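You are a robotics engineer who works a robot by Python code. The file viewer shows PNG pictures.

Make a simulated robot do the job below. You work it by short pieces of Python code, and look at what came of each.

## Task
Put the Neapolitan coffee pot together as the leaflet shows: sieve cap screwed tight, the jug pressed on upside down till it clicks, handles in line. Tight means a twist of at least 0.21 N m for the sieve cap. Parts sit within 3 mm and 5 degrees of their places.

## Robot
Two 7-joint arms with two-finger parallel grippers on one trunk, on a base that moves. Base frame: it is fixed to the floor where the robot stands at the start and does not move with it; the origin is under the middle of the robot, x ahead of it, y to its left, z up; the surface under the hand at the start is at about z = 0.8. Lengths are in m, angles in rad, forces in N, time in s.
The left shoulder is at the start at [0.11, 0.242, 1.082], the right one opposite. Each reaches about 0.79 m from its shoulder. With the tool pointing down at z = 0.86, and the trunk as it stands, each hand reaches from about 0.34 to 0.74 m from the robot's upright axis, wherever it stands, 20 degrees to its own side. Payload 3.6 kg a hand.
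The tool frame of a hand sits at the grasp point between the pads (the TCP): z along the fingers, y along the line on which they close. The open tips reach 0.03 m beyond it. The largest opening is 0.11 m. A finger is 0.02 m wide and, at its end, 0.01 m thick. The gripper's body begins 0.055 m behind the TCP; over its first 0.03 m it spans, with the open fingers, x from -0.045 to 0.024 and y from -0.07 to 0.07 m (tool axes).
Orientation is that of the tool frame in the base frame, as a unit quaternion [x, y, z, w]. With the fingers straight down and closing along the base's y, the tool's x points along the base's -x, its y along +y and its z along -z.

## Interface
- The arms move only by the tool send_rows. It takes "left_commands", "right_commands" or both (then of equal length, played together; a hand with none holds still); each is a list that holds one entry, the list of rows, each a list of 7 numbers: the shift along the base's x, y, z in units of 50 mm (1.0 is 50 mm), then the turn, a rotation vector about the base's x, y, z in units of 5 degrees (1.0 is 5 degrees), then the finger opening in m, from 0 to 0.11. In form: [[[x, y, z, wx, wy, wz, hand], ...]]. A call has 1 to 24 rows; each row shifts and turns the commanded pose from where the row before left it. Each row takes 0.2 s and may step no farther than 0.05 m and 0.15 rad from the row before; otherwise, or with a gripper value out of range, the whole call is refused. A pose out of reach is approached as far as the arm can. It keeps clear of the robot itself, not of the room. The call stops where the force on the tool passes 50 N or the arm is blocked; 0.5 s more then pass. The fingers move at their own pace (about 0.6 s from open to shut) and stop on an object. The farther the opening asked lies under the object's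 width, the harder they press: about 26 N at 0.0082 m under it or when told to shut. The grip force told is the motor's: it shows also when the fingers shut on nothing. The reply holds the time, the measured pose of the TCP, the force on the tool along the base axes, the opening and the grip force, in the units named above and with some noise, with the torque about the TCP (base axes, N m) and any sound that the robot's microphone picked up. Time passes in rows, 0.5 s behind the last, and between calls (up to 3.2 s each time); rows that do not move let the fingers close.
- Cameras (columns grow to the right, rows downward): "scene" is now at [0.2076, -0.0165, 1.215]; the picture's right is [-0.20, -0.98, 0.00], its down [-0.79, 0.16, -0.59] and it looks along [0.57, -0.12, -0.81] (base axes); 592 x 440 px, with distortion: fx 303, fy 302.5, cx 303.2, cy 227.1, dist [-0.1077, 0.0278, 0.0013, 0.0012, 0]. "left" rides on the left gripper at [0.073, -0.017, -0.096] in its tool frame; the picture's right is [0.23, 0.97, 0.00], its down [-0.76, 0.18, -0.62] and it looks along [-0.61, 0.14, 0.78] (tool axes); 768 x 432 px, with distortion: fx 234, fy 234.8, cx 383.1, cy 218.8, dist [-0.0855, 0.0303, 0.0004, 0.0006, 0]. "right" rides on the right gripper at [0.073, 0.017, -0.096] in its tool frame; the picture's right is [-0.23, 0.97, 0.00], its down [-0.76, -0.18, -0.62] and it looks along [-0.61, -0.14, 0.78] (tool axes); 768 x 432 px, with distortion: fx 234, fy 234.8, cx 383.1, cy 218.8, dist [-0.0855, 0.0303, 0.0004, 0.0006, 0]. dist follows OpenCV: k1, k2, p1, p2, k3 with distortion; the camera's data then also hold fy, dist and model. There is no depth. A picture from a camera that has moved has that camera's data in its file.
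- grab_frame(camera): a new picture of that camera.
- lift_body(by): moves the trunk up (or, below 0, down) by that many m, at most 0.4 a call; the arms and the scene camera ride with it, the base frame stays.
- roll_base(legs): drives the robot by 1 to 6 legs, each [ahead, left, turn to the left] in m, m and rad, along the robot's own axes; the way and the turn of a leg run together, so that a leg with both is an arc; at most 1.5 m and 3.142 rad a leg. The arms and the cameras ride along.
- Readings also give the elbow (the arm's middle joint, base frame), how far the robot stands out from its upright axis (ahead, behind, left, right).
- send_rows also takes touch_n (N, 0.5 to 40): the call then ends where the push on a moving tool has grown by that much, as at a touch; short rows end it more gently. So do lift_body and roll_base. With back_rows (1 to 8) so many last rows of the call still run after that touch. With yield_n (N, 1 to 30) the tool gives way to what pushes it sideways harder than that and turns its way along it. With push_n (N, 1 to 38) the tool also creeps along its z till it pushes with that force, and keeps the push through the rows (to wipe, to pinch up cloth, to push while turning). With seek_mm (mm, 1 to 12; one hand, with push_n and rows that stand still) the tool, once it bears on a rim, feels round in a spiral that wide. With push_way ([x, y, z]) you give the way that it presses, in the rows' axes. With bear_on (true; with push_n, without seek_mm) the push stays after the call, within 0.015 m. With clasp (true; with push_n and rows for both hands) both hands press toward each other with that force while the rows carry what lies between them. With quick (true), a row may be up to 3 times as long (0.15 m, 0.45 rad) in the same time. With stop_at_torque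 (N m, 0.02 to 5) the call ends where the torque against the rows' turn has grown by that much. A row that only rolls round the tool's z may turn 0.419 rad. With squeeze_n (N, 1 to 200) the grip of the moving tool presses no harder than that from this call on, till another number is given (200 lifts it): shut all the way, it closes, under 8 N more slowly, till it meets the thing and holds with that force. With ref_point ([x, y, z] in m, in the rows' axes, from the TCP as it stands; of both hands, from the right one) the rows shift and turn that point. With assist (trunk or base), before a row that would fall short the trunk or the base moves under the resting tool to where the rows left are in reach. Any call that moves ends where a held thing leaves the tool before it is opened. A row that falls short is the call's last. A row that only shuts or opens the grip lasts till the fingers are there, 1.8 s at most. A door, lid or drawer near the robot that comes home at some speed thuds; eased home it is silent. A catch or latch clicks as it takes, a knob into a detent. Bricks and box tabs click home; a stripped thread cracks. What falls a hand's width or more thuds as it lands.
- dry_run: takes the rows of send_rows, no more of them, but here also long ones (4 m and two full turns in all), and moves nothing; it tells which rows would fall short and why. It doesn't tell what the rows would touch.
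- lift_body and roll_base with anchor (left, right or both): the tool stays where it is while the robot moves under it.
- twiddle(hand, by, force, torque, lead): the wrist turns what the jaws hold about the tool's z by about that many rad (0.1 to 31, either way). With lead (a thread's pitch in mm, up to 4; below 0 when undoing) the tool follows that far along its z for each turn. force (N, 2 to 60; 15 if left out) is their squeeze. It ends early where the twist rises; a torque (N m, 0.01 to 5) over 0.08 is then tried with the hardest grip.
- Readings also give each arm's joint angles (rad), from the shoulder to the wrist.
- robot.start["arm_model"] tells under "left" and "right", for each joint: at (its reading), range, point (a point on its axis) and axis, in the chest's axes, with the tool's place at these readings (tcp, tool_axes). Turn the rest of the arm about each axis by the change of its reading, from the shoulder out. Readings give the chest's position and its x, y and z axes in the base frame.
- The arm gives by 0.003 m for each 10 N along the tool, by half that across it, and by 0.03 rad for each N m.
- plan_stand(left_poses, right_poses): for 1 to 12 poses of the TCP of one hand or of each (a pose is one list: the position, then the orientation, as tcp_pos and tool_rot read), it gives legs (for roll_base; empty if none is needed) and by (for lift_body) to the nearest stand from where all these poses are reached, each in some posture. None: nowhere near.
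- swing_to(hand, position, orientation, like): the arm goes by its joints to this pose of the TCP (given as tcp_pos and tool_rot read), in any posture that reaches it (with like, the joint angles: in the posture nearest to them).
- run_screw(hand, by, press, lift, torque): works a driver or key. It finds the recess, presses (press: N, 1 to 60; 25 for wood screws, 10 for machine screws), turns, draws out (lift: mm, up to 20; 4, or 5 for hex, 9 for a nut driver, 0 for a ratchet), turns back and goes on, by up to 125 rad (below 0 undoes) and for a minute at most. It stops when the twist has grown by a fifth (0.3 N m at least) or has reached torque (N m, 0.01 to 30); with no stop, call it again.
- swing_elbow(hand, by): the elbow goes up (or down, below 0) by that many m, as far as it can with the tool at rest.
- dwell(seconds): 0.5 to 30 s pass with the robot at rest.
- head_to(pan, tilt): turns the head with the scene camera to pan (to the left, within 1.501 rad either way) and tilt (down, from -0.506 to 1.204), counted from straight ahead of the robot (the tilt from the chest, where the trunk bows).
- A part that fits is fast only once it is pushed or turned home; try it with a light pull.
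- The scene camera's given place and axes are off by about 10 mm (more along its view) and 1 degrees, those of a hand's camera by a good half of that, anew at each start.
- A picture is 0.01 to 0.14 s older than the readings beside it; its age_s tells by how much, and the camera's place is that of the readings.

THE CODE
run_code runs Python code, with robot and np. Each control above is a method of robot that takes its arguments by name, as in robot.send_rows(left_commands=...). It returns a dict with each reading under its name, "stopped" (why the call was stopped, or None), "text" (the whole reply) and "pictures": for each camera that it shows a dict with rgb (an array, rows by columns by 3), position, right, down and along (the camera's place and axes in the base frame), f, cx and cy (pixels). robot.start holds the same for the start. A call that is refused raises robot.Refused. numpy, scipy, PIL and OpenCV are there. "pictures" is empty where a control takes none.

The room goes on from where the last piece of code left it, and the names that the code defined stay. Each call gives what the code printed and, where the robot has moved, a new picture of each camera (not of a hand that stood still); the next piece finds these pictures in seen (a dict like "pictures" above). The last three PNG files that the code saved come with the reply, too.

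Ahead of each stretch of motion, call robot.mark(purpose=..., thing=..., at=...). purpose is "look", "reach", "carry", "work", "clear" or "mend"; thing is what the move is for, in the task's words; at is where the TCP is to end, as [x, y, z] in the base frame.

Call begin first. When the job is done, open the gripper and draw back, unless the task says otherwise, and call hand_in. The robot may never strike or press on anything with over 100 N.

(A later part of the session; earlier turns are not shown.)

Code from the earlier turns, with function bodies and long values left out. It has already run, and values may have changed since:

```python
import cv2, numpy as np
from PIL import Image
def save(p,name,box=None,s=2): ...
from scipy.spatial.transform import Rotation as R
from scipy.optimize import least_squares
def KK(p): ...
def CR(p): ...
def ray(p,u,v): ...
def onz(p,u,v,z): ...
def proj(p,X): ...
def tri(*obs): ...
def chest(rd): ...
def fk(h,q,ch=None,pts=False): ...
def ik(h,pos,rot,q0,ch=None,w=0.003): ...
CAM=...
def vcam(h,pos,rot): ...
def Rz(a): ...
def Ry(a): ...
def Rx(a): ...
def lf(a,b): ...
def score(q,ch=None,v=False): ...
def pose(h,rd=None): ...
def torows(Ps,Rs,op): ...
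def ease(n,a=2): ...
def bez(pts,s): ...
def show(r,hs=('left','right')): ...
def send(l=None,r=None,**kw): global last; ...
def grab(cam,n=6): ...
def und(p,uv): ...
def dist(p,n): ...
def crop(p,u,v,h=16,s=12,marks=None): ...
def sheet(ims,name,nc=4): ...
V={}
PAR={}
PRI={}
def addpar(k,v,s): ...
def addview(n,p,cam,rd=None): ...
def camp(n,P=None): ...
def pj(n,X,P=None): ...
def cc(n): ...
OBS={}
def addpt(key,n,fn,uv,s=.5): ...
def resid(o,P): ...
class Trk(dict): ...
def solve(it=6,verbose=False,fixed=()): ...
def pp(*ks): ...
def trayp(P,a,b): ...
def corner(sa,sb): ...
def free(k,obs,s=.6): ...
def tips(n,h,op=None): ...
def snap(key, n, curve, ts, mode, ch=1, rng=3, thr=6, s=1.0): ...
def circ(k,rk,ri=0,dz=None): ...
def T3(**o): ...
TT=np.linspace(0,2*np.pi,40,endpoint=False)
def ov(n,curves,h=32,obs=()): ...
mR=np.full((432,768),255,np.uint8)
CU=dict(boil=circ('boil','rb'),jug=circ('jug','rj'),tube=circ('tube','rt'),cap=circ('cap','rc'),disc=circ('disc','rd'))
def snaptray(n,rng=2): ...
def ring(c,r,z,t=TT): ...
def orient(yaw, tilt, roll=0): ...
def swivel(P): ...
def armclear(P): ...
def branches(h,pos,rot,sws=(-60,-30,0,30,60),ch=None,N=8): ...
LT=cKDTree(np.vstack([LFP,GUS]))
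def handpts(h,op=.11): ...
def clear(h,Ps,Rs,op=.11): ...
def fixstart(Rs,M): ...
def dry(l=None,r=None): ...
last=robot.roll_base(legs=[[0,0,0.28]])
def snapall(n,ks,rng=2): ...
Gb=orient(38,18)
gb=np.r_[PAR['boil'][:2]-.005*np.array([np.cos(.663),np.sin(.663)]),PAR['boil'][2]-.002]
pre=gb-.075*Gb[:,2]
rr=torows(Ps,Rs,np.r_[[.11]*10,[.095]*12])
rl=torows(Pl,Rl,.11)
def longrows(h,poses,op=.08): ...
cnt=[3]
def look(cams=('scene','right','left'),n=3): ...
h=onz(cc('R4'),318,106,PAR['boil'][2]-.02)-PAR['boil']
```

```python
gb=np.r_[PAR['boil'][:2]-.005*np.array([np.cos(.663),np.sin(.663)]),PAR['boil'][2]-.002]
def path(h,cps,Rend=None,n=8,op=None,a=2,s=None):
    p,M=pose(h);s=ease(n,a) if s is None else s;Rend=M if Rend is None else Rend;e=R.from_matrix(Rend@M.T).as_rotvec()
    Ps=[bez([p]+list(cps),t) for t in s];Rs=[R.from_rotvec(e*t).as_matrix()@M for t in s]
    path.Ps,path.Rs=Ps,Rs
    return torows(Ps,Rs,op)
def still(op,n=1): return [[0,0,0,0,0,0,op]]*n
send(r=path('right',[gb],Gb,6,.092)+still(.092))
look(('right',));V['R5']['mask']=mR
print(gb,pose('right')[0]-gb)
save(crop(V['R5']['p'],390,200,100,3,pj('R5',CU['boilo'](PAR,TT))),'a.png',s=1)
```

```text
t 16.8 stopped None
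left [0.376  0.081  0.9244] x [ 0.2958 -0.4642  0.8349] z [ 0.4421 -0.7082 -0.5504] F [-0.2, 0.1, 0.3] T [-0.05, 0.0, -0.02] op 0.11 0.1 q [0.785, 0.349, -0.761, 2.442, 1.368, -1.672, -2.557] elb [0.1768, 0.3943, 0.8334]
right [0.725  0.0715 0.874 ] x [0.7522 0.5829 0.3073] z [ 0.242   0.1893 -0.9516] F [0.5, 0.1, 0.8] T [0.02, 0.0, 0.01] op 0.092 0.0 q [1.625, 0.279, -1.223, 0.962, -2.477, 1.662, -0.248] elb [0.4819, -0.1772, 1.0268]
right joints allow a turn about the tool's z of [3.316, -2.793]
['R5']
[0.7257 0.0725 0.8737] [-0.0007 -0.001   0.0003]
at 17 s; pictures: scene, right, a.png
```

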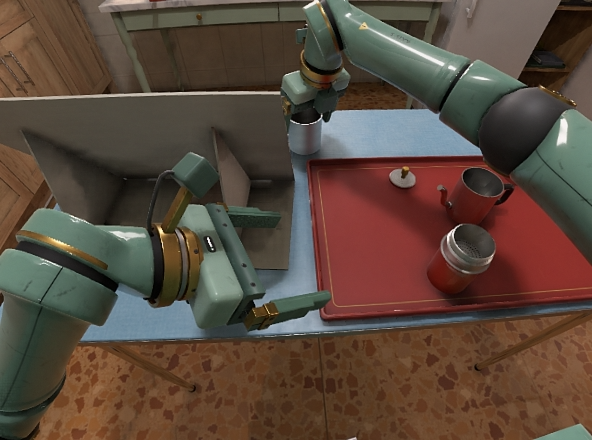

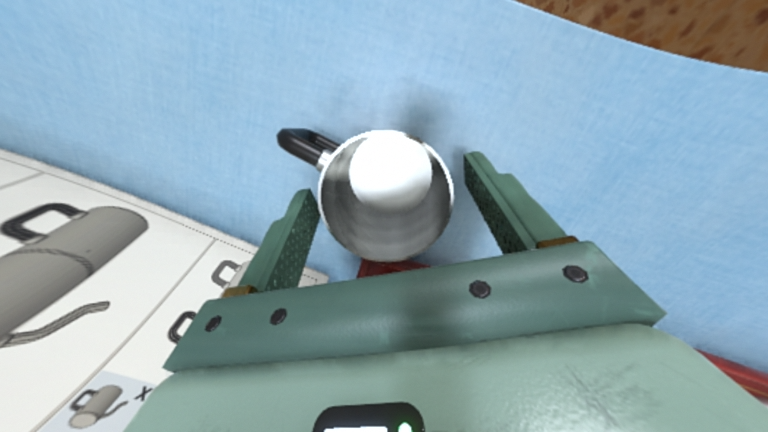

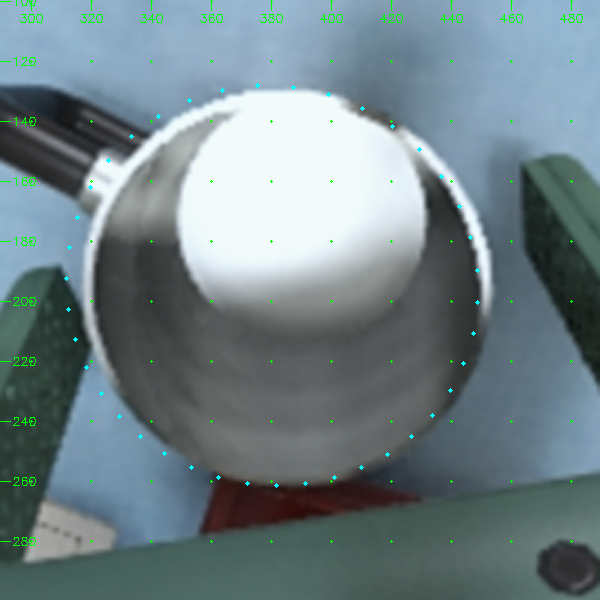

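```python
def fitcirc(n,c0,r,mode,ch=1,ts=TT,axes=np.eye(3),freez=True,freer=False,rngs=(7,4,2.5,2),thr=6):
    x=np.r_[c0,r].astype(float);fr=[0,1]+([2] if freez else [])+([3] if freer else [])
    def cv(x,t):return x[:3]+x[3]*(np.outer(np.cos(t),axes[:,0])+np.outer(np.sin(t),axes[:,1]))
    for rg in rngs:
        box={'x':x}
        if not snap('tmp',n,lambda P,t:cv(box['x'],t),ts,mode,ch,rg,thr): print('none');return x
        o=OBS.pop(('tmp',n));x0=x.copy()
        def mk(d):
            e=np.zeros(4);e[fr]=d;return x0+np.r_[axes@e[:3],e[3]]
        def f(d): box['x']=mk(d);return resid(o,PAR)
        s=least_squares(f,np.zeros(len(fr)),loss='cauchy',f_scale=max(.5,rg/5),x_scale=.001);x=mk(s.x)
    fitcirc.uv=o[2];fitcirc.U=pj(n,cv(x,TT));print(n,'fit',x,'n',len(s.fun),'med %.2f'%np.median(abs(s.fun)));return x
def intool(n,h,X):
    p,M=V[n]['tool'][h];return (np.array(X)-p)@M
for n in('R1','R2','R4','R5'):
    p,M=V[n]['tool']['right'];print(n,intool(n,'right',V[n]['p']['position']),R.from_matrix((M@CAM['right'][1]).T@V[n]['R']).as_rotvec())
for n in('L0','L1','L2','L3','L4'):
    p,M=V[n]['tool']['left'];print(n,intool(n,'left',V[n]['p']['position']),R.from_matrix((M@CAM['left'][1]).T@V[n]['R']).as_rotvec())
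for n in('R4','R5'):
    x=fitcirc(n,PAR['boil'],.034,'down',0,ts=TT if n=='R4' else np.radians(np.arange(-60,150,6)),freez=False,freer=True);print(intool(n,'right',x[:3]))
print(last['text'])
g=robot.grab_frame(camera='right');print(g['text'],{k:v for k,v in g['pictures']['right'].items() if k!='rgb'})
print(fk('right',last['right_joint angles']))
```

```text
R1 [ 0.0739  0.0148 -0.0943] [ 0.0007 -0.0021 -0.0006]
R2 [ 0.0746  0.016  -0.0972] [ 0.0002 -0.0005  0.0024]
R4 [ 0.0708  0.0162 -0.0958] [ 0.003  -0.0009 -0.0007]
R5 [ 0.0723  0.0172 -0.0959] [ 0.0011 -0.0018 -0.0004]
L0 [ 0.0722 -0.0169 -0.0969] [0.     0.0001 0.0001]
L1 [ 0.0731 -0.0169 -0.0981] [ 0.0013 -0.0003  0.    ]
L2 [ 0.0731 -0.0174 -0.0971] [ 0.0018 -0.0009 -0.0021]
L3 [ 0.0735 -0.019  -0.0968] [-0.0016 -0.0005  0.0003]
L4 [ 0.0735 -0.015  -0.0967] [ 0.0014 -0.0008 -0.0004]
R4 fit [0.7295 0.0749 0.8757 0.034 ] n 40 med 0.16
[0.0047 0.0025 0.0761]
R5 fit [0.7304 0.0732 0.8757 0.034 ] n 32 med 0.20
[ 0.0056  0.002  -0.    ]
t: 16.8
left_tcp_pos: [0.376, 0.081, 0.9244]
left_tool_rot: [0.771, -0.425, 0.414, 0.231]
left_force: [-0.2, 0.1, 0.3]
left_torque: [-0.05, 0.0, -0.02]
left_opening: 0.11
left_gripper_force: 0.1
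left_joint angles: [0.785, 0.349, -0.761, 2.442, 1.368, -1.672, -2.557]
left_elbow: [0.1768, 0.3943, 0.8334]
right_tcp_pos: [0.725, 0.0715, 0.874]
right_tool_rot: [0.935, 0.32, 0.147, -0.051]
right_force: [0.5, 0.1, 0.8]
right_torque: [0.02, 0.0, 0.01]
right_opening: 0.092
right_gripper_force: 0.0
right_joint angles: [1.625, 0.279, -1.223, 0.962, -2.477, 1.662, -0.248]
right_elbow: [0.4819, -0.1772, 1.0268]
right joints allow a turn about the tool's z of: [3.316, -2.793]
trunk travel left (down, up): [-0.199, 0.565]
robot x, y, heading: [0.0003, -0.0004, 0.284]
stands out: [0.779, 0.304, 0.404, 0.377]
chest position: [0.0877, 0.0263, 1.0848]
chest axes: [[0.9291, 0.2699, -0.2531], [-0.2789, 0.9603, 0.0], [0.243, 0.0706, 0.9675]]
head pan, tilt: [-0.202, 0.944]
taken {'position': array([0.7667, 0.0819, 0.9874]), 'right': array([ 0.4256, -0.902 , -0.073 ]), 'down': array([-0.8328, -0.4219,  0.3585]), 'along': array([-0.3542, -0.0918, -0.9307]), 'f': 234.0, 'cx': 383.1, 'cy': 218.8, 'fy': 234.8, 'dist': array([-0.0855,  0.0303,  0.0004,  0.0006,  0.    ]), 'model': 'radial', 'age_s': 0.089}
(array([0.7249, 0.0729, 0.8735]), array([[ 0.7509,  0.6136,  0.2441],
       [ 0.5834, -0.7896,  0.1902],
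       [ 0.3095, -0.0004, -0.9509]]))
at 17 s; pictures: none, as the robot has not moved
```

```python
for h in CAM:
    u,s_,v=np.linalg.svd(CAM[h][1]);CAM[h]=(CAM[h][0],u@v)
def toolp(n,P=None):
    P=P or PAR;v=V[n];m=P['v_'+n];o=v['p']['position']+v['R']@m[:3];M=v['R']@cv2.Rodrigues(m[3:].copy())[0]@CAM[v['cam']][1].T
    return o-M@CAM[v['cam']][0],M
def tips(n,op=.11):
    def f(P):
        p,M=toolp(n,P);return p+(np.array([[1,-1,1],[-1,-1,1],[1,1,1],[-1,1,1]])*(P['fing']+[0,op/2-.055,0]))@M.T
    return f
def setprior(n):
    v=V[n];h=v['cam']
    if h=='scene': PRI['v_'+n]=(np.zeros(6),np.array([.0009]*3+[.001]*3));return
    p,M=v['tool'][h];d=(p+M@CAM[h][0]-v['p']['position'])@v['R']
    PRI['v_'+n]=(np.r_[d/2,0,0,0],np.array([.001]*3+[.0015]*3))
def look(cams=('scene','right','left'),n=3):
    cnt[0]+=1;out=[]
    for c in cams:
        k=c[0].upper()+str(cnt[0]);addview(k,grab(c,n),c);out.append(k);setprior(k);PAR['v_'+k]=PRI['v_'+k][0].copy();V[k]['rd']=last
        if c!='scene': V[k]['mask']=mR if c=='right' else V['L1']['mask']
    print(out);return out
def intool(n,X):
    p,M=toolp(n);return (np.array(X)-p)@M
for n in V: setprior(n)
addpt('tips','R1',tips('R1'),[(295.7,190.7),(309,214.5),(479,150),(479,180)],.4)
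addpt('tips','L1',tips('L1'),[(285,162.5),(286,189.5),(461.5,198),(450,220.5)],.4)
for n in('R4','R5'):
    ts=TT if n=='R4' else np.radians(np.arange(-60,150,6));x=fitcirc(n,PAR['boil'],.034,'down',0,ts=ts,freez=False,freer=True)
    b=PAR['boil'].copy();PAR['boil'][:]=x[:3];snap('boilo',n,CU['boilo'],ts,'down',0,2);PAR['boil'][:]=b
solve(8,['R4','R5','S1','L4']);pp('m_right','m_left','m_scene','tray','boil','rb','tube','fing')
for n in V: print(n,PAR['v_'+n],PRI['v_'+n][0][:3])
print(intool('R5',PAR['boil']))
```

```text
R4 fit [0.7295 0.0749 0.8757 0.034 ] n 40 med 0.16
R5 fit [0.7304 0.0732 0.8757 0.034 ] n 32 med 0.20
{(('c', -1, 1), 'S1'): 0.76, (('c', 1, 1), 'S1'): 0.64, (('c', 1, -1), 'S1'): 0.3, (('c', -1, -1), 'S1'): 0.05, ('knobtop', 'S1'): 0.24, ('lftop', 'S1'): 0.74, ('lfbase', 'S1'): 0.19, ('lfbot', 'S1'): 0.14, (('s', 0), 'S1'): 0.16, (('s', 1), 'S1'): 0.15, (('s', 2), 'S1'): 0.2, (('s', 3), 'S1'): 0.1, ('boil', 'S1'): 0.15, ('jug', 'S1'): 0.2, ('cap', 'S1'): 0.18, ('disc', 'S1'): 0.33, ('tube', 'S1'): 0.54, ('lfbase', 'L4'): 0.69, (('s', 1), 'R4'): 0.2, (('s', 0), 'L4'): 0.13, (('s', 1), 'L4'): 0.17, (('s', 2), 'L4'): 0.14, (('s', 3), 'L4'): 0.15, ('disc', 'L4'): 0.56, ('boilo', 'R4'): 0.24, (('s', 2), 'R4'): 0.06, (('s', 3), 'R4'): 0.14, ('boilo', 'R5'): 0.4}
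m_right [-0.0022  0.0008  0.0037  0.0003  0.0014  0.0079] +- [0.0003 0.0006 0.0009 0.002  0.0018 0.0014]
m_left [ 0.0049 -0.003  -0.0025  0.0059  0.0029  0.0036] +- [0.0002 0.0005 0.0009 0.0014 0.0011 0.0013]
m_scene [0.0019 0.0014 0.0056 0.0135 0.0046 0.0071] +- [0.0011 0.0012 0.0014 0.0019 0.0017 0.0016]
tray [ 0.5388 -0.1996  0.8046  0.1265  0.1393  0.2294  0.0081] +- [0.0005 0.0007 0.0011 0.0014 0.0003 0.0005 0.0008]
boil [0.7303 0.0763 0.8741] +- [0.0006 0.0005 0.0011]
rb [0.0333 0.032  0.0339] +- [0.0002 0.01   0.0002]
tube [ 0.4319 -0.1605  0.8989] +- [0.0007 0.0006 0.0013]
fing [0.0096 0.0553 0.0296] +- [0.0001 0.0003 0.0007]
S1 [ 0.0002  0.0001 -0.0001 -0.0002 -0.     -0.0003] [0. 0. 0.]
R1 [ 0.0019  0.0014 -0.0002 -0.0002  0.0008  0.    ] [ 0.0012  0.0007 -0.0006]
L1 [ 0.0011 -0.0012  0.0008  0.0002  0.0002  0.    ] [-0.     -0.0006  0.0008]
L0 [ 0.0003 -0.0014 -0.0004  0.0008  0.0001 -0.0006] [ 0.     -0.0006  0.0001]
L2 [ 0.0005  0.0001  0.001  -0.0007  0.0001  0.0008] [ 0.0002 -0.0003  0.0005]
S2 [-0.0002 -0.0001  0.0001  0.0003  0.      0.0003] [0. 0. 0.]
R2 [ 0.0008 -0.      0.0002 -0.0001 -0.0004 -0.0005] [0.0007 0.0001 0.0009]
L3 [ 0.0011  0.      0.0006  0.      0.0005 -0.0002] [0.0009 0.0001 0.0006]
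S4 [0. 0. 0. 0. 0. 0.] [0. 0. 0.]
R4 [ 0.0008 -0.0014 -0.0006  0.0003  0.0004 -0.    ] [ 0.0002 -0.0008 -0.0008]
L4 [-0.0012  0.0002 -0.0003  0.0001 -0.0002  0.0004] [-0.001  -0.0002  0.0003]
R5 [-0.0006 -0.0004 -0.0006  0.0001 -0.0001 -0.    ] [-0.0002 -0.0002 -0.0003]
[ 0.0066 -0.0002  0.002 ]
at 17 s; pictures: none, as the robot has not moved
```

```python
LOG=[];CUM={h:np.zeros(3) for h in('left','right')}
def send(l=None,r=None,**kw):
    global last
    a={}
    if l is not None:a['left_commands']=[l];CUM['left']+=np.array(l)[:,:3].sum(0)*.05
    if r is not None:a['right_commands']=[r];CUM['right']+=np.array(r)[:,:3].sum(0)*.05
    last=robot.send_rows(**a,**kw);hs=[h for h,x in(('left',l),('right',r)) if x is not None];show(last,hs)
    for h in hs: print('   fk',fk(h,last[h+'_joint angles'])[0],'read-cum',pose(h)[0]-CUM[h])
    LOG.append(({k:v for k,v in last.items() if k!='pictures'},{h:CUM[h].copy() for h in CUM}));return last
send(r=still(.05))
robot.mark(purpose='carry',thing='boiler',at=[.456,-.065,.879])
Pb=orient(30,18)
rows=path('right',[[.725,.07,.96],[.73,-.07,.95],[.60,-.07,.94],[.455,-.065,.95],[.456,-.065,.888]],Pb,20,.05,3)
print(clear('right',path.Ps,path.Rs,.068))
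print([ (np.round(p,3).tolist(),round(LT.query(p+[.01,.075,-.02])[0],3)) for p in path.Ps])
dry(r=rows)
```

```text
t 17.3 stopped None
right [0.7245 0.0718 0.8743] x [0.7517 0.5834 0.3076] z [ 0.2422  0.1895 -0.9515] F [-0.4, -0.2, 0.7] T [0.0, -0.02, -0.01] op 0.0674 26.2 q [1.625, 0.279, -1.223, 0.965, -2.477, 1.663, -0.246] elb [0.4819, -0.1772, 1.0268]
left_mean force [0.08, 0.43, -0.12]
right_mean force [0.33, -0.08, -0.26]
right joints allow a turn about the tool's z of [3.316, -2.793]
   fk [0.7243 0.0736 0.8737] read-cum [0.7245 0.0718 0.8743]
[0.069 0.072 0.077 0.084 0.09  0.094 0.097 0.1   0.101 0.102 0.1   0.097 0.088 0.084 0.086 0.093 0.103 0.111 0.11  0.11  0.11 ]
[([0.724, 0.072, 0.874], 0.127), ([0.725, 0.071, 0.88], 0.13), ([0.725, 0.069, 0.891], 0.136), ([0.724, 0.062, 0.905], 0.143), ([0.722, 0.049, 0.919], 0.147), ([0.717, 0.032, 0.93], 0.148), ([0.709, 0.015, 0.937], 0.143), ([0.696, -0.002, 0.941], 0.135), ([0.68, -0.018, 0.943], 0.125), ([0.66, -0.032, 0.944], 0.112), ([0.637, -0.043, 0.944], 0.099), ([0.611, -0.051, 0.943], 0.086), ([0.584, -0.058, 0.941], 0.075), ([0.556, -0.062, 0.938], 0.071), ([0.528, -0.064, 0.934], 0.074), ([0.503, -0.065, 0.928], 0.083), ([0.482, -0.066, 0.921], 0.096), ([0.466, -0.065, 0.91], 0.109), ([0.458, -0.065, 0.9], 0.118), ([0.456, -0.065, 0.892], 0.122), ([0.456, -0.065, 0.888], 0.124)]
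max step 0.028459602122046835 0.008044709689383407
every row is in reach
at 17 s; pictures: scene, right
```

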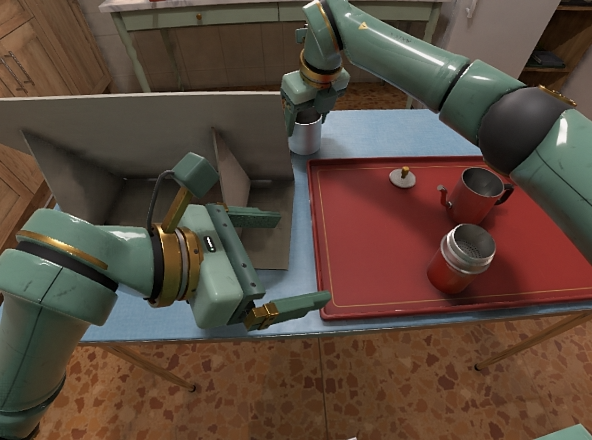

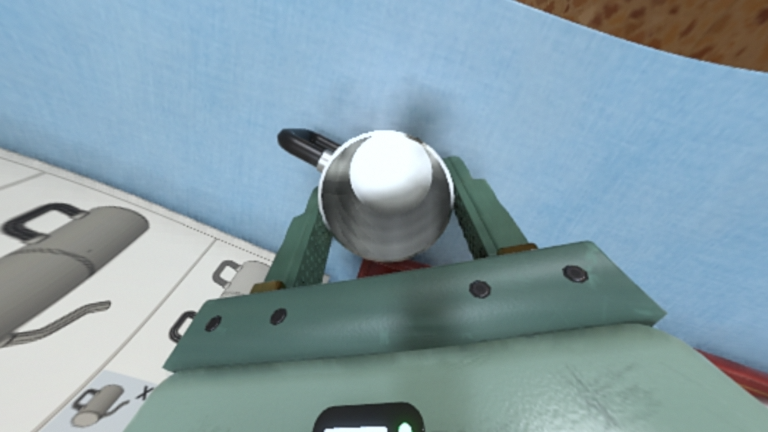

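```python
send(r=rows)
if not last['stopped']:
    send(r=[[0,0,-.05,0,0,0,.05]]*6,touch_n=2.5)
```

```text
t 21.9 stopped None
right [ 0.4579 -0.0651  0.8854] x [0.8223 0.4752 0.3132] z [ 0.2702  0.1583 -0.9497] F [0.2, -0.1, -1.7] T [-0.03, -0.03, 0.02] op 0.0674 26.0 q [1.436, 0.96, -1.204, 2.461, -2.648, 2.019, 0.496] elb [0.4255, -0.3794, 1.0143]
right joints allow a turn about the tool's z of [2.618, -4.189]
   fk [ 0.457  -0.0641  0.8857] read-cum [0.7264 0.0717 0.8717]
t 23.4 stopped stopped in row 5 (right hand): the force on the tool changed by as much as was asked; the commanded pose now lies on the row's line, as far along as the tool got
right [ 0.4571 -0.0652  0.8805] x [0.82   0.4796 0.3123] z [ 0.271   0.1552 -0.95  ] F [-0.3, -0.5, -0.8] T [-0.02, 0.03, -0.02] op 0.0674 27.0 q [1.424, 0.958, -1.218, 2.459, -2.665, 2.009, 0.497] elb [0.4224, -0.3763, 1.0126]
right joints allow a turn about the tool's z of [2.618, -4.189]
stopped in row 5 (right hand) the force on the tool changed by as much as was asked; the commanded pose now lies on the row's line, as far along as the tool got
   fk [ 0.4567 -0.0636  0.8793] read-cum [0.7256 0.0716 0.8818]
at 23 s; pictures: scene, right
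```

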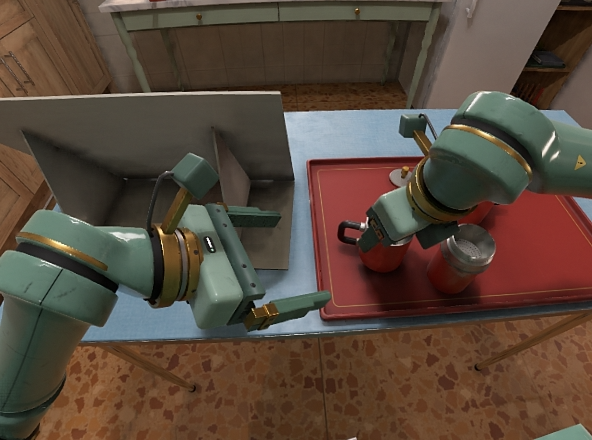

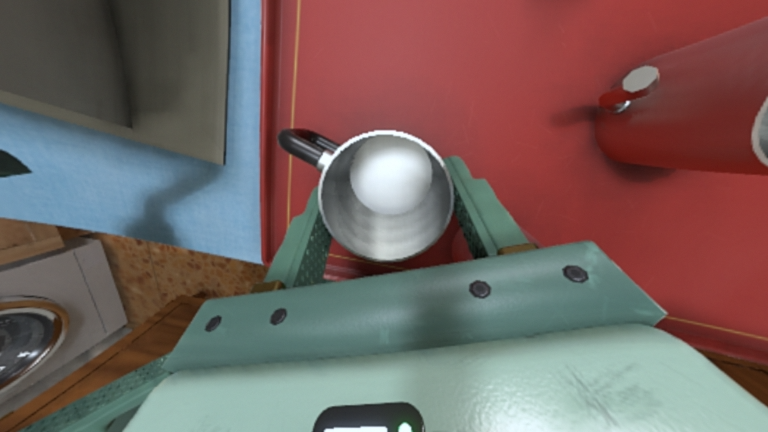

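```python
robot.mark(purpose='clear',thing='boiler',at=[.452,-.08,.945])
send(r=still(.088))
Gt=orient(20,0)
robot.mark(purpose='reach',thing='filter tube',at=[.432,-.1605,.909])
rows=path('right',[[.457,-.065,.97],[.44,-.13,.985],[.432,-.1605,.965],[.432,-.1605,.94]],Gt,11,.088)
print(np.array(path.Ps));d=robot.dry_run(right_commands=[rows])['text'];print(d)
if 'every row' in d:
    send(r=rows);look()
```

```text
t 24.0 stopped None
right [ 0.4572 -0.065   0.8805] x [0.82   0.4796 0.3123] z [ 0.271   0.1552 -0.95  ] F [-0.3, 0.3, -0.5] T [-0.01, -0.02, 0.02] op 0.0885 0.0 q [1.424, 0.958, -1.218, 2.457, -2.665, 2.009, 0.497] elb [0.4224, -0.3763, 1.0126]
left_mean force [0.11, 0.03, -0.21]
right_mean force [0.0, -0.09, -0.11]
right joints allow a turn about the tool's z of [2.618, -4.189]
   fk [ 0.4573 -0.0637  0.8793] read-cum [0.7257 0.0718 0.8818]
[[ 0.4572 -0.065   0.8805]
 [ 0.457  -0.0655  0.8932]
 [ 0.456  -0.0693  0.915 ]
 [ 0.4531 -0.0801  0.9397]
 [ 0.4492 -0.0949  0.9559]
 [ 0.4449 -0.1111  0.9648]
 [ 0.4408 -0.127   0.9676]
 [ 0.4372 -0.1409  0.9654]
 [ 0.4343 -0.1515  0.9594]
 [ 0.4326 -0.1582  0.9506]
 [ 0.4321 -0.1602  0.9437]
 [ 0.432  -0.1605  0.94  ]]
every row is in reach
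t 26.4 stopped None
right [ 0.4321 -0.1577  0.9388] x [0.9395 0.3426 0.003 ] z [ 0.0009  0.0063 -1.    ] F [0.1, 0.0, -0.2] T [-0.01, -0.02, -0.02] op 0.0885 0.0 q [1.569, 1.215, -1.082, 2.426, -2.253, 2.251, 0.326] elb [0.3778, -0.4356, 1.0599]
right joints allow a turn about the tool's z of [3.142, -3.491]
   fk [ 0.4316 -0.1589  0.9383] read-cum [0.7258 0.0746 0.8806]
['S6', 'R6', 'L6']
at 26 s; pictures: scene, right
```

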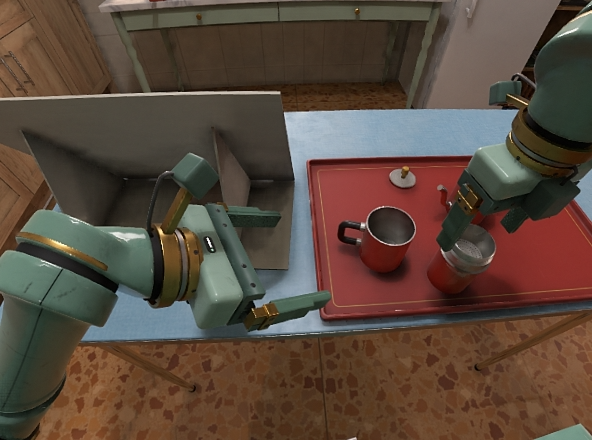

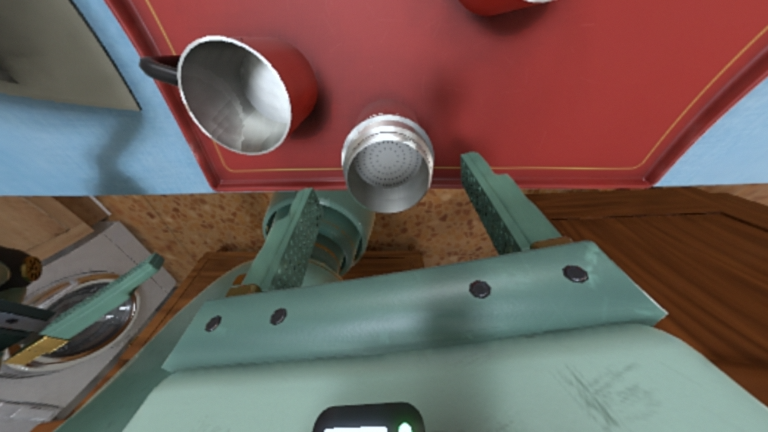

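```python
addpar('A',[.462,-.062,.879],.02);CU['A']=circ('A','rb')
for n in('S6','R6','L6'): fitcirc(n,PAR['A'],.0331,'ridge',1,freez=False,freer=True)
for it in range(4):
    for n in('S6','R6','L6'): snapall(n,['A'],3 if it<2 else 2)
    snap('tube','R6',CU['tube'],TT,'ridge',1,2)
    solve(2)
solve(1,['S6','R6','L6']);pp('m_right','tray','A','rb','tube','rt','v_R6')
print(intool('R6',PAR['tube']),toolp('R6')[0])
c=PAR['tube'];zt=c[2]
def tubeov(n,c,t):
    return np.vstack([pj(n,ring(c,r,c[2]+z,t)) for r,z in[(.031,-.0945),(.034,-.023),(.0315,-.011)]]+[pj(n,ring(c,PAR['rt'][0],c[2]))])
a=crop(V['R6']['p'],388,158,60,6);b=crop(V['R6']['p'],388,158,60,6,tubeov('R6',c,np.radians(np.arange(-80,140,12))))
a2=crop(V['L6']['p'],460,66,60,6);b2=crop(V['L6']['p'],460,66,60,6,tubeov('L6',c,np.radians(np.arange(10,210,12))))
sheet([a,b,a2,b2],'a.png',2);save(V['L6']['p'],'b.png',s=1)
```

```text
S6 fit [ 0.4644 -0.0614  0.879   0.0332] n 40 med 0.09
R6 fit [ 0.4616 -0.0613  0.879   0.033 ] n 40 med 0.21
L6 fit [ 0.4649 -0.0614  0.879   0.0331] n 40 med 0.09
{(('s', 0), 'S6'): 0.18, (('s', 1), 'S6'): 0.23, (('s', 2), 'S6'): 0.04, (('s', 3), 'S6'): 0.13, ('A', 'S6'): 0.14, (('s', 0), 'R6'): 0.24, (('s', 2), 'R6'): 0.06, (('s', 3), 'R6'): 0.23, ('A', 'R6'): 0.48, (('s', 0), 'L6'): 0.1, (('s', 1), 'L6'): 0.07, (('s', 2), 'L6'): 0.07, (('s', 3), 'L6'): 0.1, ('A', 'L6'): 0.12, ('tube', 'R6'): 0.82}
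m_right [-0.002   0.0009  0.0031 -0.      0.0002  0.008 ] +- [0.0002 0.0005 0.0008 0.0017 0.0013 0.0012]
tray [ 0.5385 -0.1997  0.8049  0.1263  0.1394  0.2295  0.0082] +- [0.0005 0.0006 0.0009 0.0013 0.0003 0.0004 0.0008]
A [ 0.4636 -0.0611  0.8797] +- [0.0004 0.0004 0.0009]
rb [0.0331 0.032  0.034 ] +- [0.0001 0.01   0.0002]
tube [ 0.4315 -0.1602  0.8994] +- [0.0005 0.0005 0.0009]
rt [ 0.0265  0.028   0.034  -0.02    0.031  -0.01  ] +- [0.0001 0.01   0.01   0.01   0.01   0.01  ]
v_R6 [-0.0005 -0.0018 -0.0016  0.0003 -0.0003  0.0002] +- [0.0005 0.0005 0.0006 0.0014 0.0013 0.0011]
[-0.0019  0.0008  0.0398] [ 0.4329 -0.159   0.9393]
at 26 s; pictures: a.png, b.png
```

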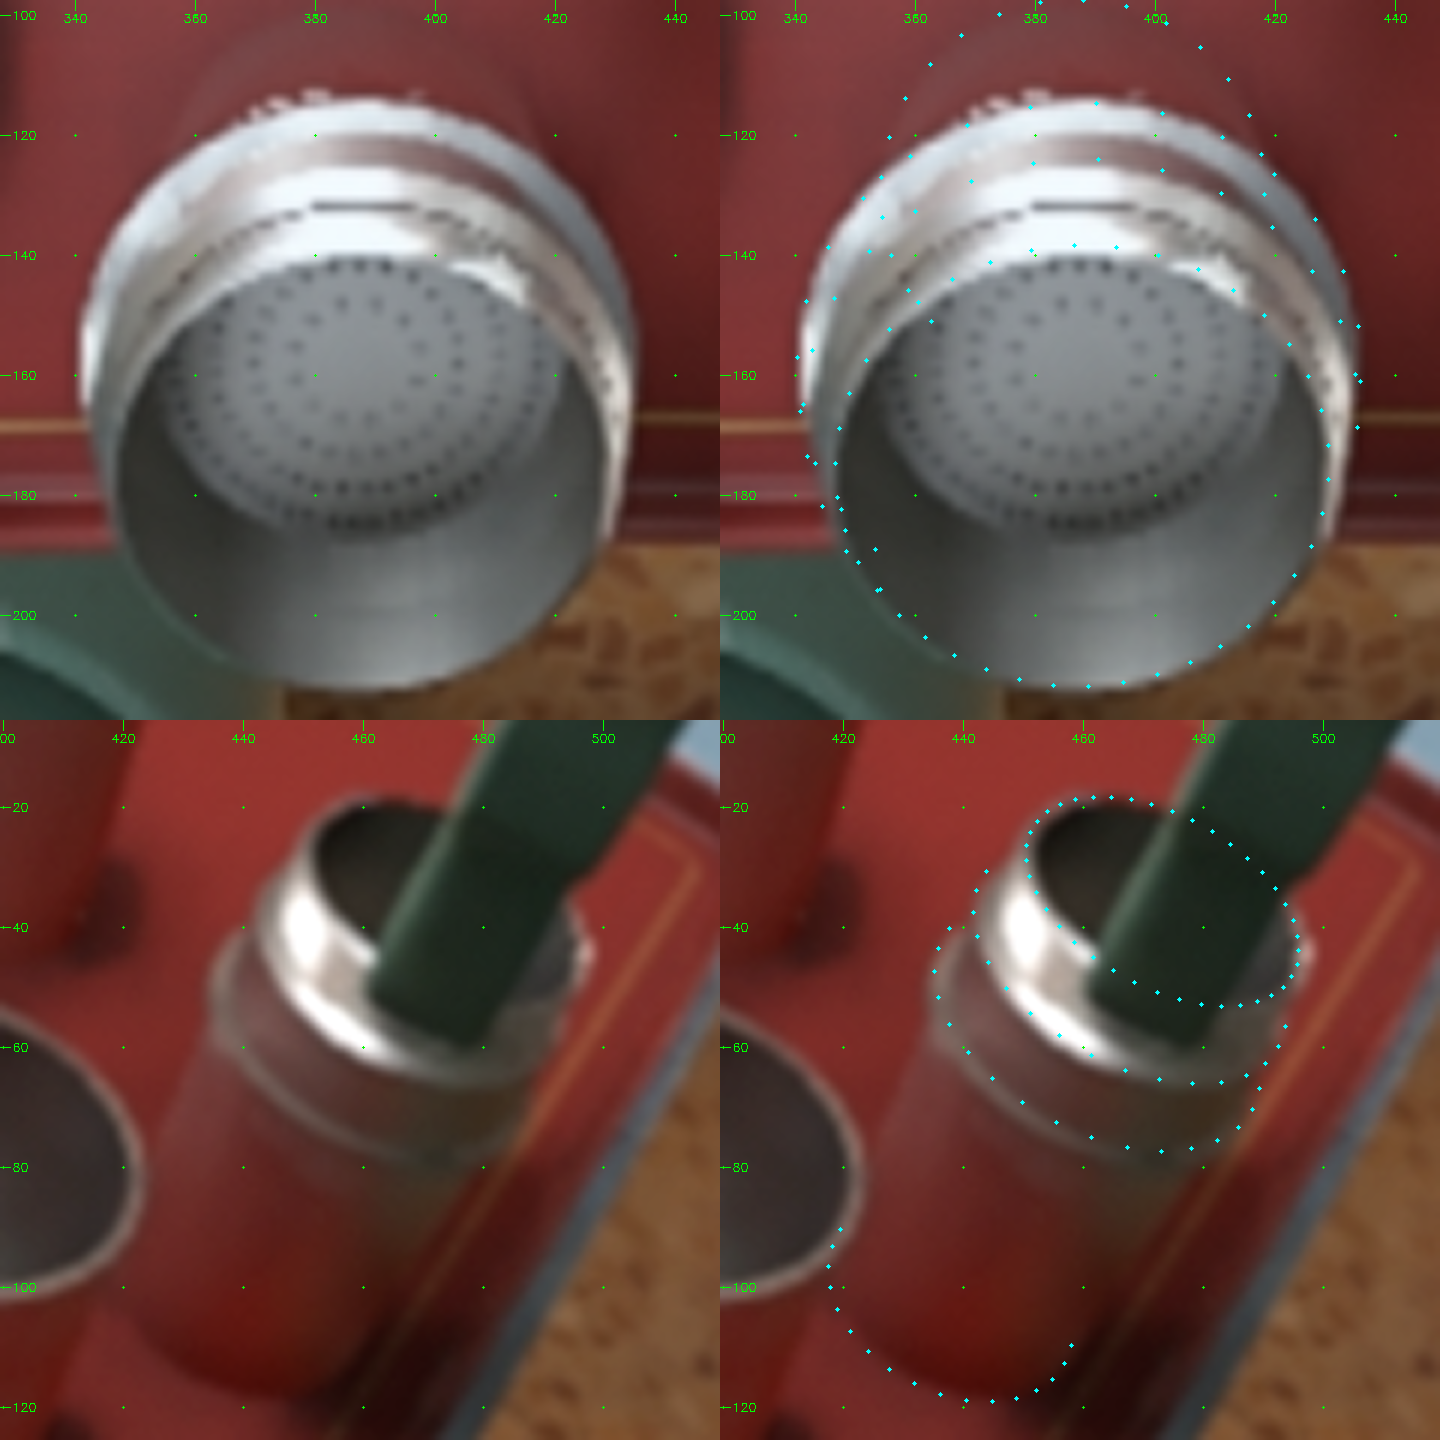

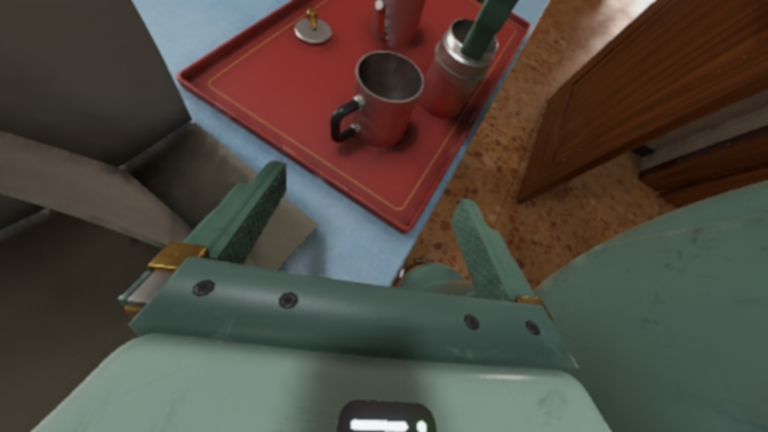

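```python
def pathv(n,cps,Rend=None,N=8,op=None,a=2,s=None):
    p,M=toolp(n) if isinstance(n,str) else n;s=ease(N,a) if s is None else s;Rend=M if Rend is None else Rend;e=R.from_matrix(Rend@M.T).as_rotvec()
    path.Ps=[bez([p]+list(cps),t) for t in s];path.Rs=[R.from_rotvec(e*t).as_matrix()@M for t in s]
    return torows(path.Ps,path.Rs,op)
print(toolp('R6')[1][:,2],fk('right',last['right_joint angles'])[1][:,2])
send(r=pathv('R6',[np.r_[PAR['tube'][:2],PAR['tube'][2]+.0092]],Gt,4,.082,1)+still(.082))
look(('right',));x=fitcirc('R7',PAR['tube'],.026,'abs',1,freez=False,freer=True,rngs=(4,3,2));print(intool('R7',x[:3]),toolp('R7'))
save(crop(V['R7']['p'],388,185,75,5,fitcirc.U),'a.png',s=1)
```

```text
[ 0.0021  0.0054 -1.    ] [ 0.0033  0.0052 -1.    ]
t 27.6 stopped None
right [ 0.4296 -0.1596  0.9074] x [ 0.9395  0.3426 -0.001 ] z [ 0.001  -0.0059 -1.    ] F [0.7, 0.0, -0.7] T [-0.01, 0.01, 0.01] op 0.0824 0.1 q [1.484, 1.222, -1.117, 2.447, -2.307, 2.173, 0.372] elb [0.373, -0.4389, 1.0474]
right joints allow a turn about the tool's z of [2.967, -3.491]
   fk [ 0.4293 -0.1587  0.9079] read-cum [0.7247 0.0739 0.8799]
['R7']
R7 fit [ 0.4298 -0.1611  0.8994  0.0263] n 36 med 0.23
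[0.0001 0.0012 0.0082] (array([ 0.4292, -0.16  ,  0.9076]), array([[ 0.9388,  0.3444,  0.0017],
       [ 0.3444, -0.9388, -0.0041],
       [ 0.0002,  0.0044, -1.    ]]))
at 28 s; pictures: scene, right, a.png
```

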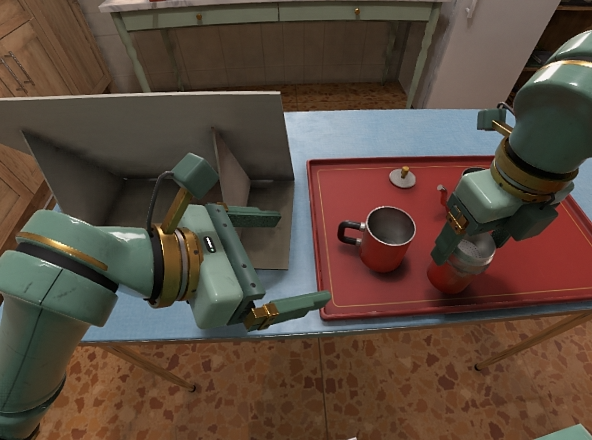

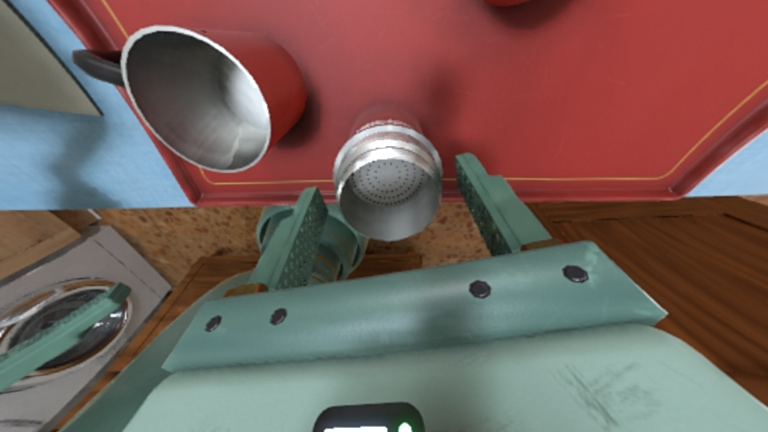

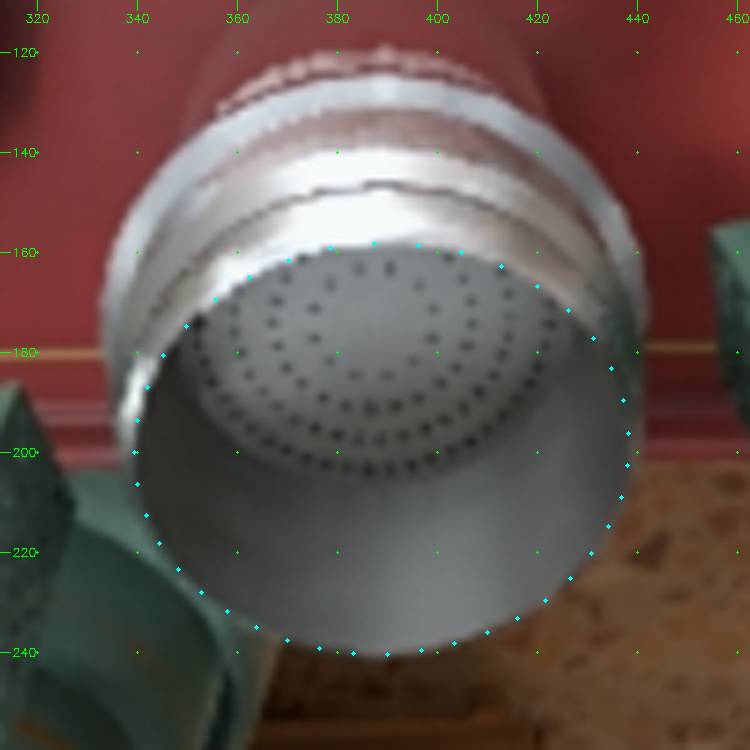

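```python
send(r=still(.045));look(('right','left'))
x=fitcirc('R8',PAR['tube'],.0263,'abs',1,freez=False,freer=True,rngs=(4,3,2));print(intool('R8',x[:3]),toolp('R8'))
```

```text
t 28.2 stopped None
right [ 0.4301 -0.1595  0.9084] x [ 0.9401  0.3408 -0.0027] z [-0.0013 -0.0043 -1.    ] F [0.0, -0.1, 1.0] T [-0.01, 0.02, 0.01] op 0.0603 26.0 q [1.485, 1.222, -1.115, 2.445, -2.306, 2.176, 0.374] elb [0.375, -0.4351, 1.0499]
left_mean force [-0.13, -0.13, -0.12]
right_mean force [0.12, 0.12, -0.27]
right joints allow a turn about the tool's z of [2.967, -3.491]
   fk [ 0.4297 -0.1589  0.9086] read-cum [0.7252 0.074  0.8809]
['R8', 'L8']
R8 fit [ 0.4289 -0.1606  0.8994  0.0267] n 34 med 0.19
[-0.0007  0.0002  0.009 ] (array([ 0.4295, -0.1601,  0.9084]), array([[ 0.9408,  0.3391, -0.0002],
       [ 0.3391, -0.9407, -0.0054],
       [-0.0021,  0.005 , -1.    ]]))
at 28 s; pictures: scene, right
```

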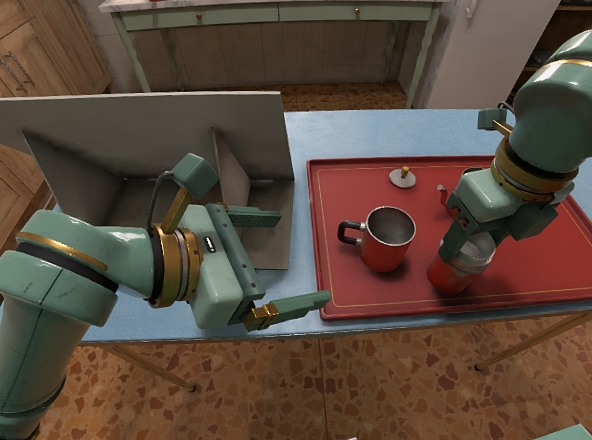

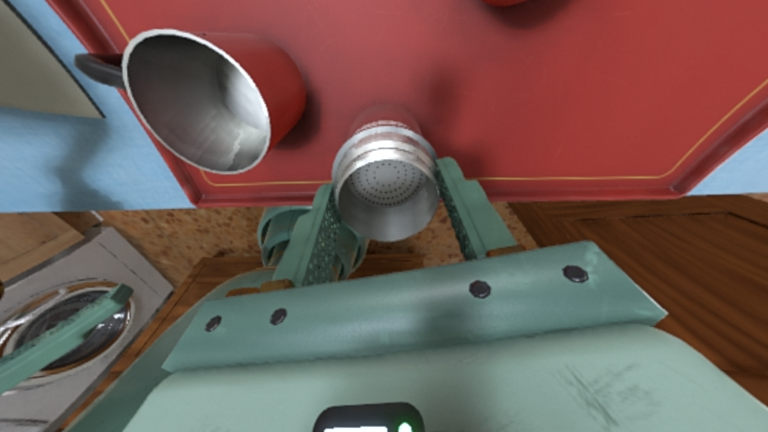

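```python
Axy=PAR['A'][:2].copy()
robot.mark(purpose='carry',thing='filter tube',at=[float(Axy[0]),float(Axy[1]),.913])
rows=pathv('R8',[[.4295,-.16,1.03],[.435,-.14,1.035],np.r_[Axy,1.025],np.r_[Axy,.991]],None,15,.045)
print([(round(np.linalg.norm(p[:2]-Axy),3),round(p[2]-.1035-.8797,3)) for p in path.Ps])
d=robot.dry_run(right_commands=[rows])['text'];print(d)
if 'every row' in d:
    send(r=rows);look()
    x=fitcirc('R9',toolp('R9')[0]-[0,0,.009],.0265,'abs',1,freez=False,freer=True,rngs=(4,3,2));print(intool('R9',x[:3]),toolp('R9'))
    sheet([crop(V['R9']['p'],388,165,80,4),crop(V['L9']['p'],395,60,80,4),crop(V['S9']['p'],395,215,80,4)],'a.png',2)
```

```text
[(np.float64(0.105), np.float64(-0.075)), (np.float64(0.105), np.float64(-0.063)), (np.float64(0.104), np.float64(-0.041)), (np.float64(0.101), np.float64(-0.015)), (np.float64(0.096), np.float64(0.005)), (np.float64(0.09), np.float64(0.019)), (np.float64(0.081), np.float64(0.029)), (np.float64(0.07), np.float64(0.036)), (np.float64(0.058), np.float64(0.038)), (np.float64(0.045), np.float64(0.038)), (np.float64(0.032), np.float64(0.036)), (np.float64(0.02), np.float64(0.032)), (np.float64(0.01), np.float64(0.025)), (np.float64(0.003), np.float64(0.017)), (np.float64(0.0), np.float64(0.011)), (np.float64(0.0), np.float64(0.008))]
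every row is in reach
t 31.5 stopped None
right [ 0.4646 -0.0614  0.991 ] x [ 0.9401  0.3407 -0.003 ] z [-0.0009 -0.0063 -1.    ] F [0.1, -0.9, -0.3] T [0.0, -0.01, 0.01] op 0.0603 25.8 q [1.817, 0.812, -1.203, 2.15, -2.285, 2.403, 0.393] elb [0.4553, -0.335, 1.0906]
right joints allow a turn about the tool's z of [2.967, -3.491]
   fk [ 0.4633 -0.0611  0.9898] read-cum [0.7257 0.0731 0.8809]
['S9', 'R9', 'L9']
R9 fit [ 0.4633 -0.062   0.9812  0.0266] n 37 med 0.28
[-0.0007  0.      0.009 ] (array([ 0.4639, -0.0617,  0.9902]), array([[ 0.9403,  0.3404,  0.0013],
       [ 0.3404, -0.9403, -0.0039],
       [-0.0001,  0.0041, -1.    ]]))
at 32 s; pictures: scene, right, a.png
```

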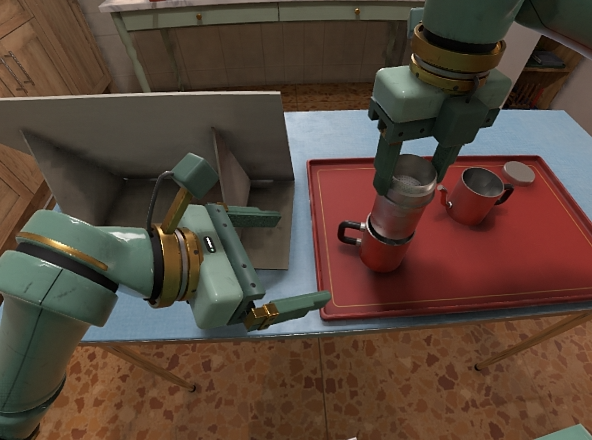

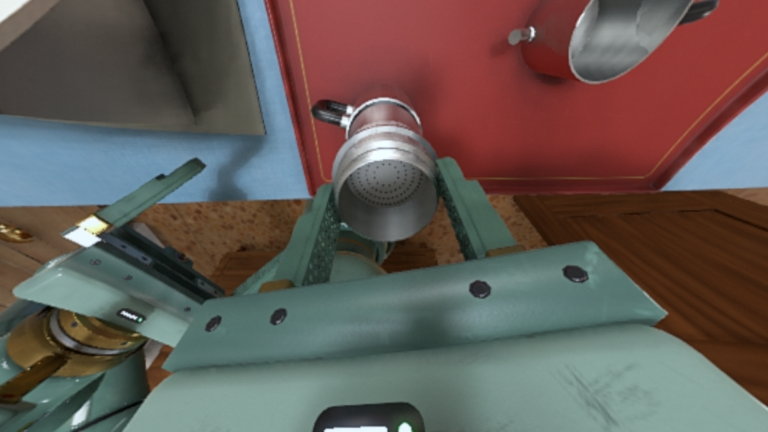

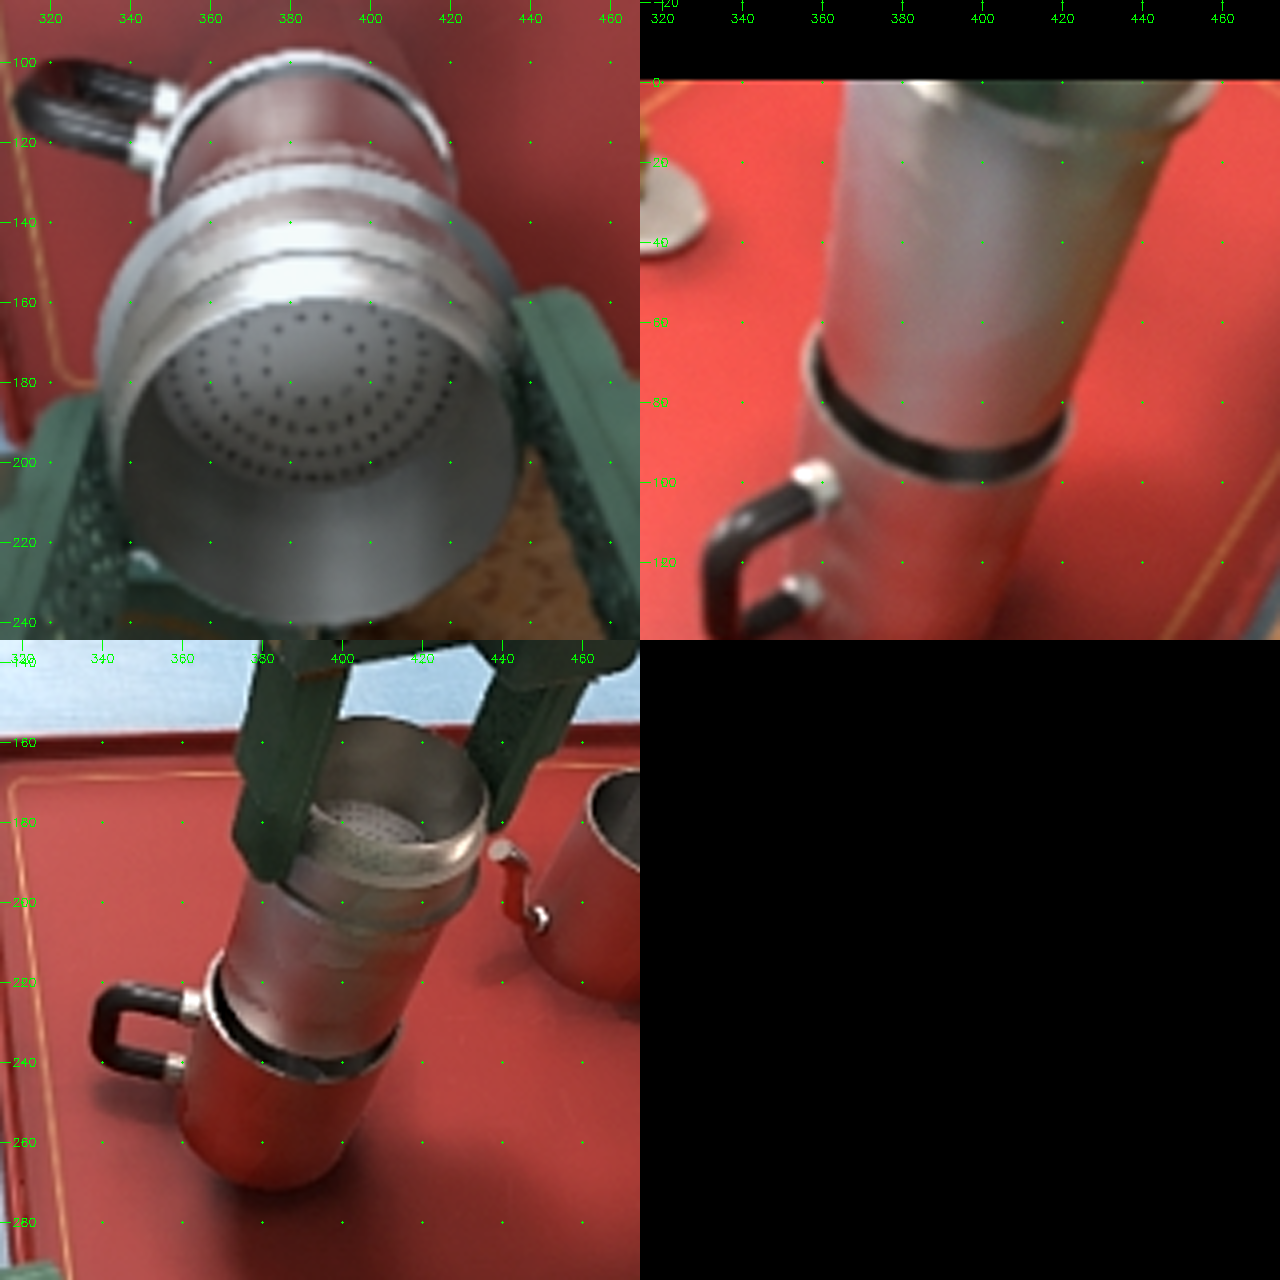

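```python
def arc(n,c,w=75,st=5):
    d=camp(n)[0]-c;return np.arctan2(d[1],d[0])+np.radians(np.arange(-w,w+1,st))
addpar('tb',[.4633,-.062,.887],.01);addpar('rtb',[.0305],.002);CU['tb']=circ('tb','rtb')
for it in range(3):
    for n in('S9','R9','L9'):
        snaptray(n);snap('A',n,CU['A'],arc(n,PAR['A']),'ridge',1,2);snap('tb',n,CU['tb'],arc(n,PAR['A'],65),'down',0,2)
    solve(2)
solve(1,['S9','R9','L9']);pp('A','tb','rtb');print(PAR['tb']-PAR['A'],toolp('R9')[0])
```

```text
{(('s', 0), 'S9'): 0.14, (('s', 1), 'S9'): 0.19, (('s', 2), 'S9'): 0.04, (('s', 3), 'S9'): 0.13, ('A', 'S9'): 0.1, ('tb', 'S9'): 0.17, (('s', 0), 'R9'): 0.34, (('s', 2), 'R9'): 0.05, (('s', 3), 'R9'): 0.21, ('A', 'R9'): 0.14, ('tb', 'R9'): 0.28, (('s', 0), 'L9'): 0.12, (('s', 1), 'L9'): 0.12, (('s', 2), 'L9'): 0.15, (('s', 3), 'L9'): 0.08, ('A', 'L9'): 0.14, ('tb', 'L9'): 0.18}
A [ 0.4636 -0.0611  0.8796] +- [0.0004 0.0004 0.0008]
tb [ 0.4644 -0.0613  0.8869] +- [0.0005 0.0005 0.001 ]
rtb [0.0302] +- [0.0003]
[ 0.0008 -0.0002  0.0073] [ 0.4641 -0.0615  0.9907]
at 32 s; pictures: none, as the robot has not moved
```

```python
send(r=[[-.016,.004,-.08,0,0,0,.045]]+[[0,0,-.1,0,0,0,.045]]*14+[[0,0,-.05,0,0,0,.045]]*4,touch_n=5)
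look()
sheet([crop(V['R10']['p'],388,165,80,4),crop(V['L10']['p'],395,80,80,4),crop(V['S10']['p'],395,215,80,4)],'a.png',2)
```

```text
t 35.4 stopped stopped in row 17 (right hand): the force on the tool changed by as much as was asked; the commanded pose now lies on the row's line, as far along as the tool got
right [ 0.4626 -0.0624  0.9186] x [ 0.9408  0.3389 -0.001 ] z [ 0.001  -0.0059 -1.    ] F [0.0, 0.1, -0.4] T [0.03, 0.03, 0.02] op 0.0603 25.9 q [1.634, 0.838, -1.25, 2.208, -2.379, 2.25, 0.476] elb [0.4514, -0.3409, 1.0456]
right joints allow a turn about the tool's z of [2.793, -3.665]
stopped in row 17 (right hand) the force on the tool changed by as much as was asked; the commanded pose now lies on the row's line, as far along as the tool got
   fk [ 0.4625 -0.0608  0.9175] read-cum [0.7245 0.0719 0.8925]
['S10', 'R10', 'L10']
at 35 s; pictures: scene, right, a.png
```

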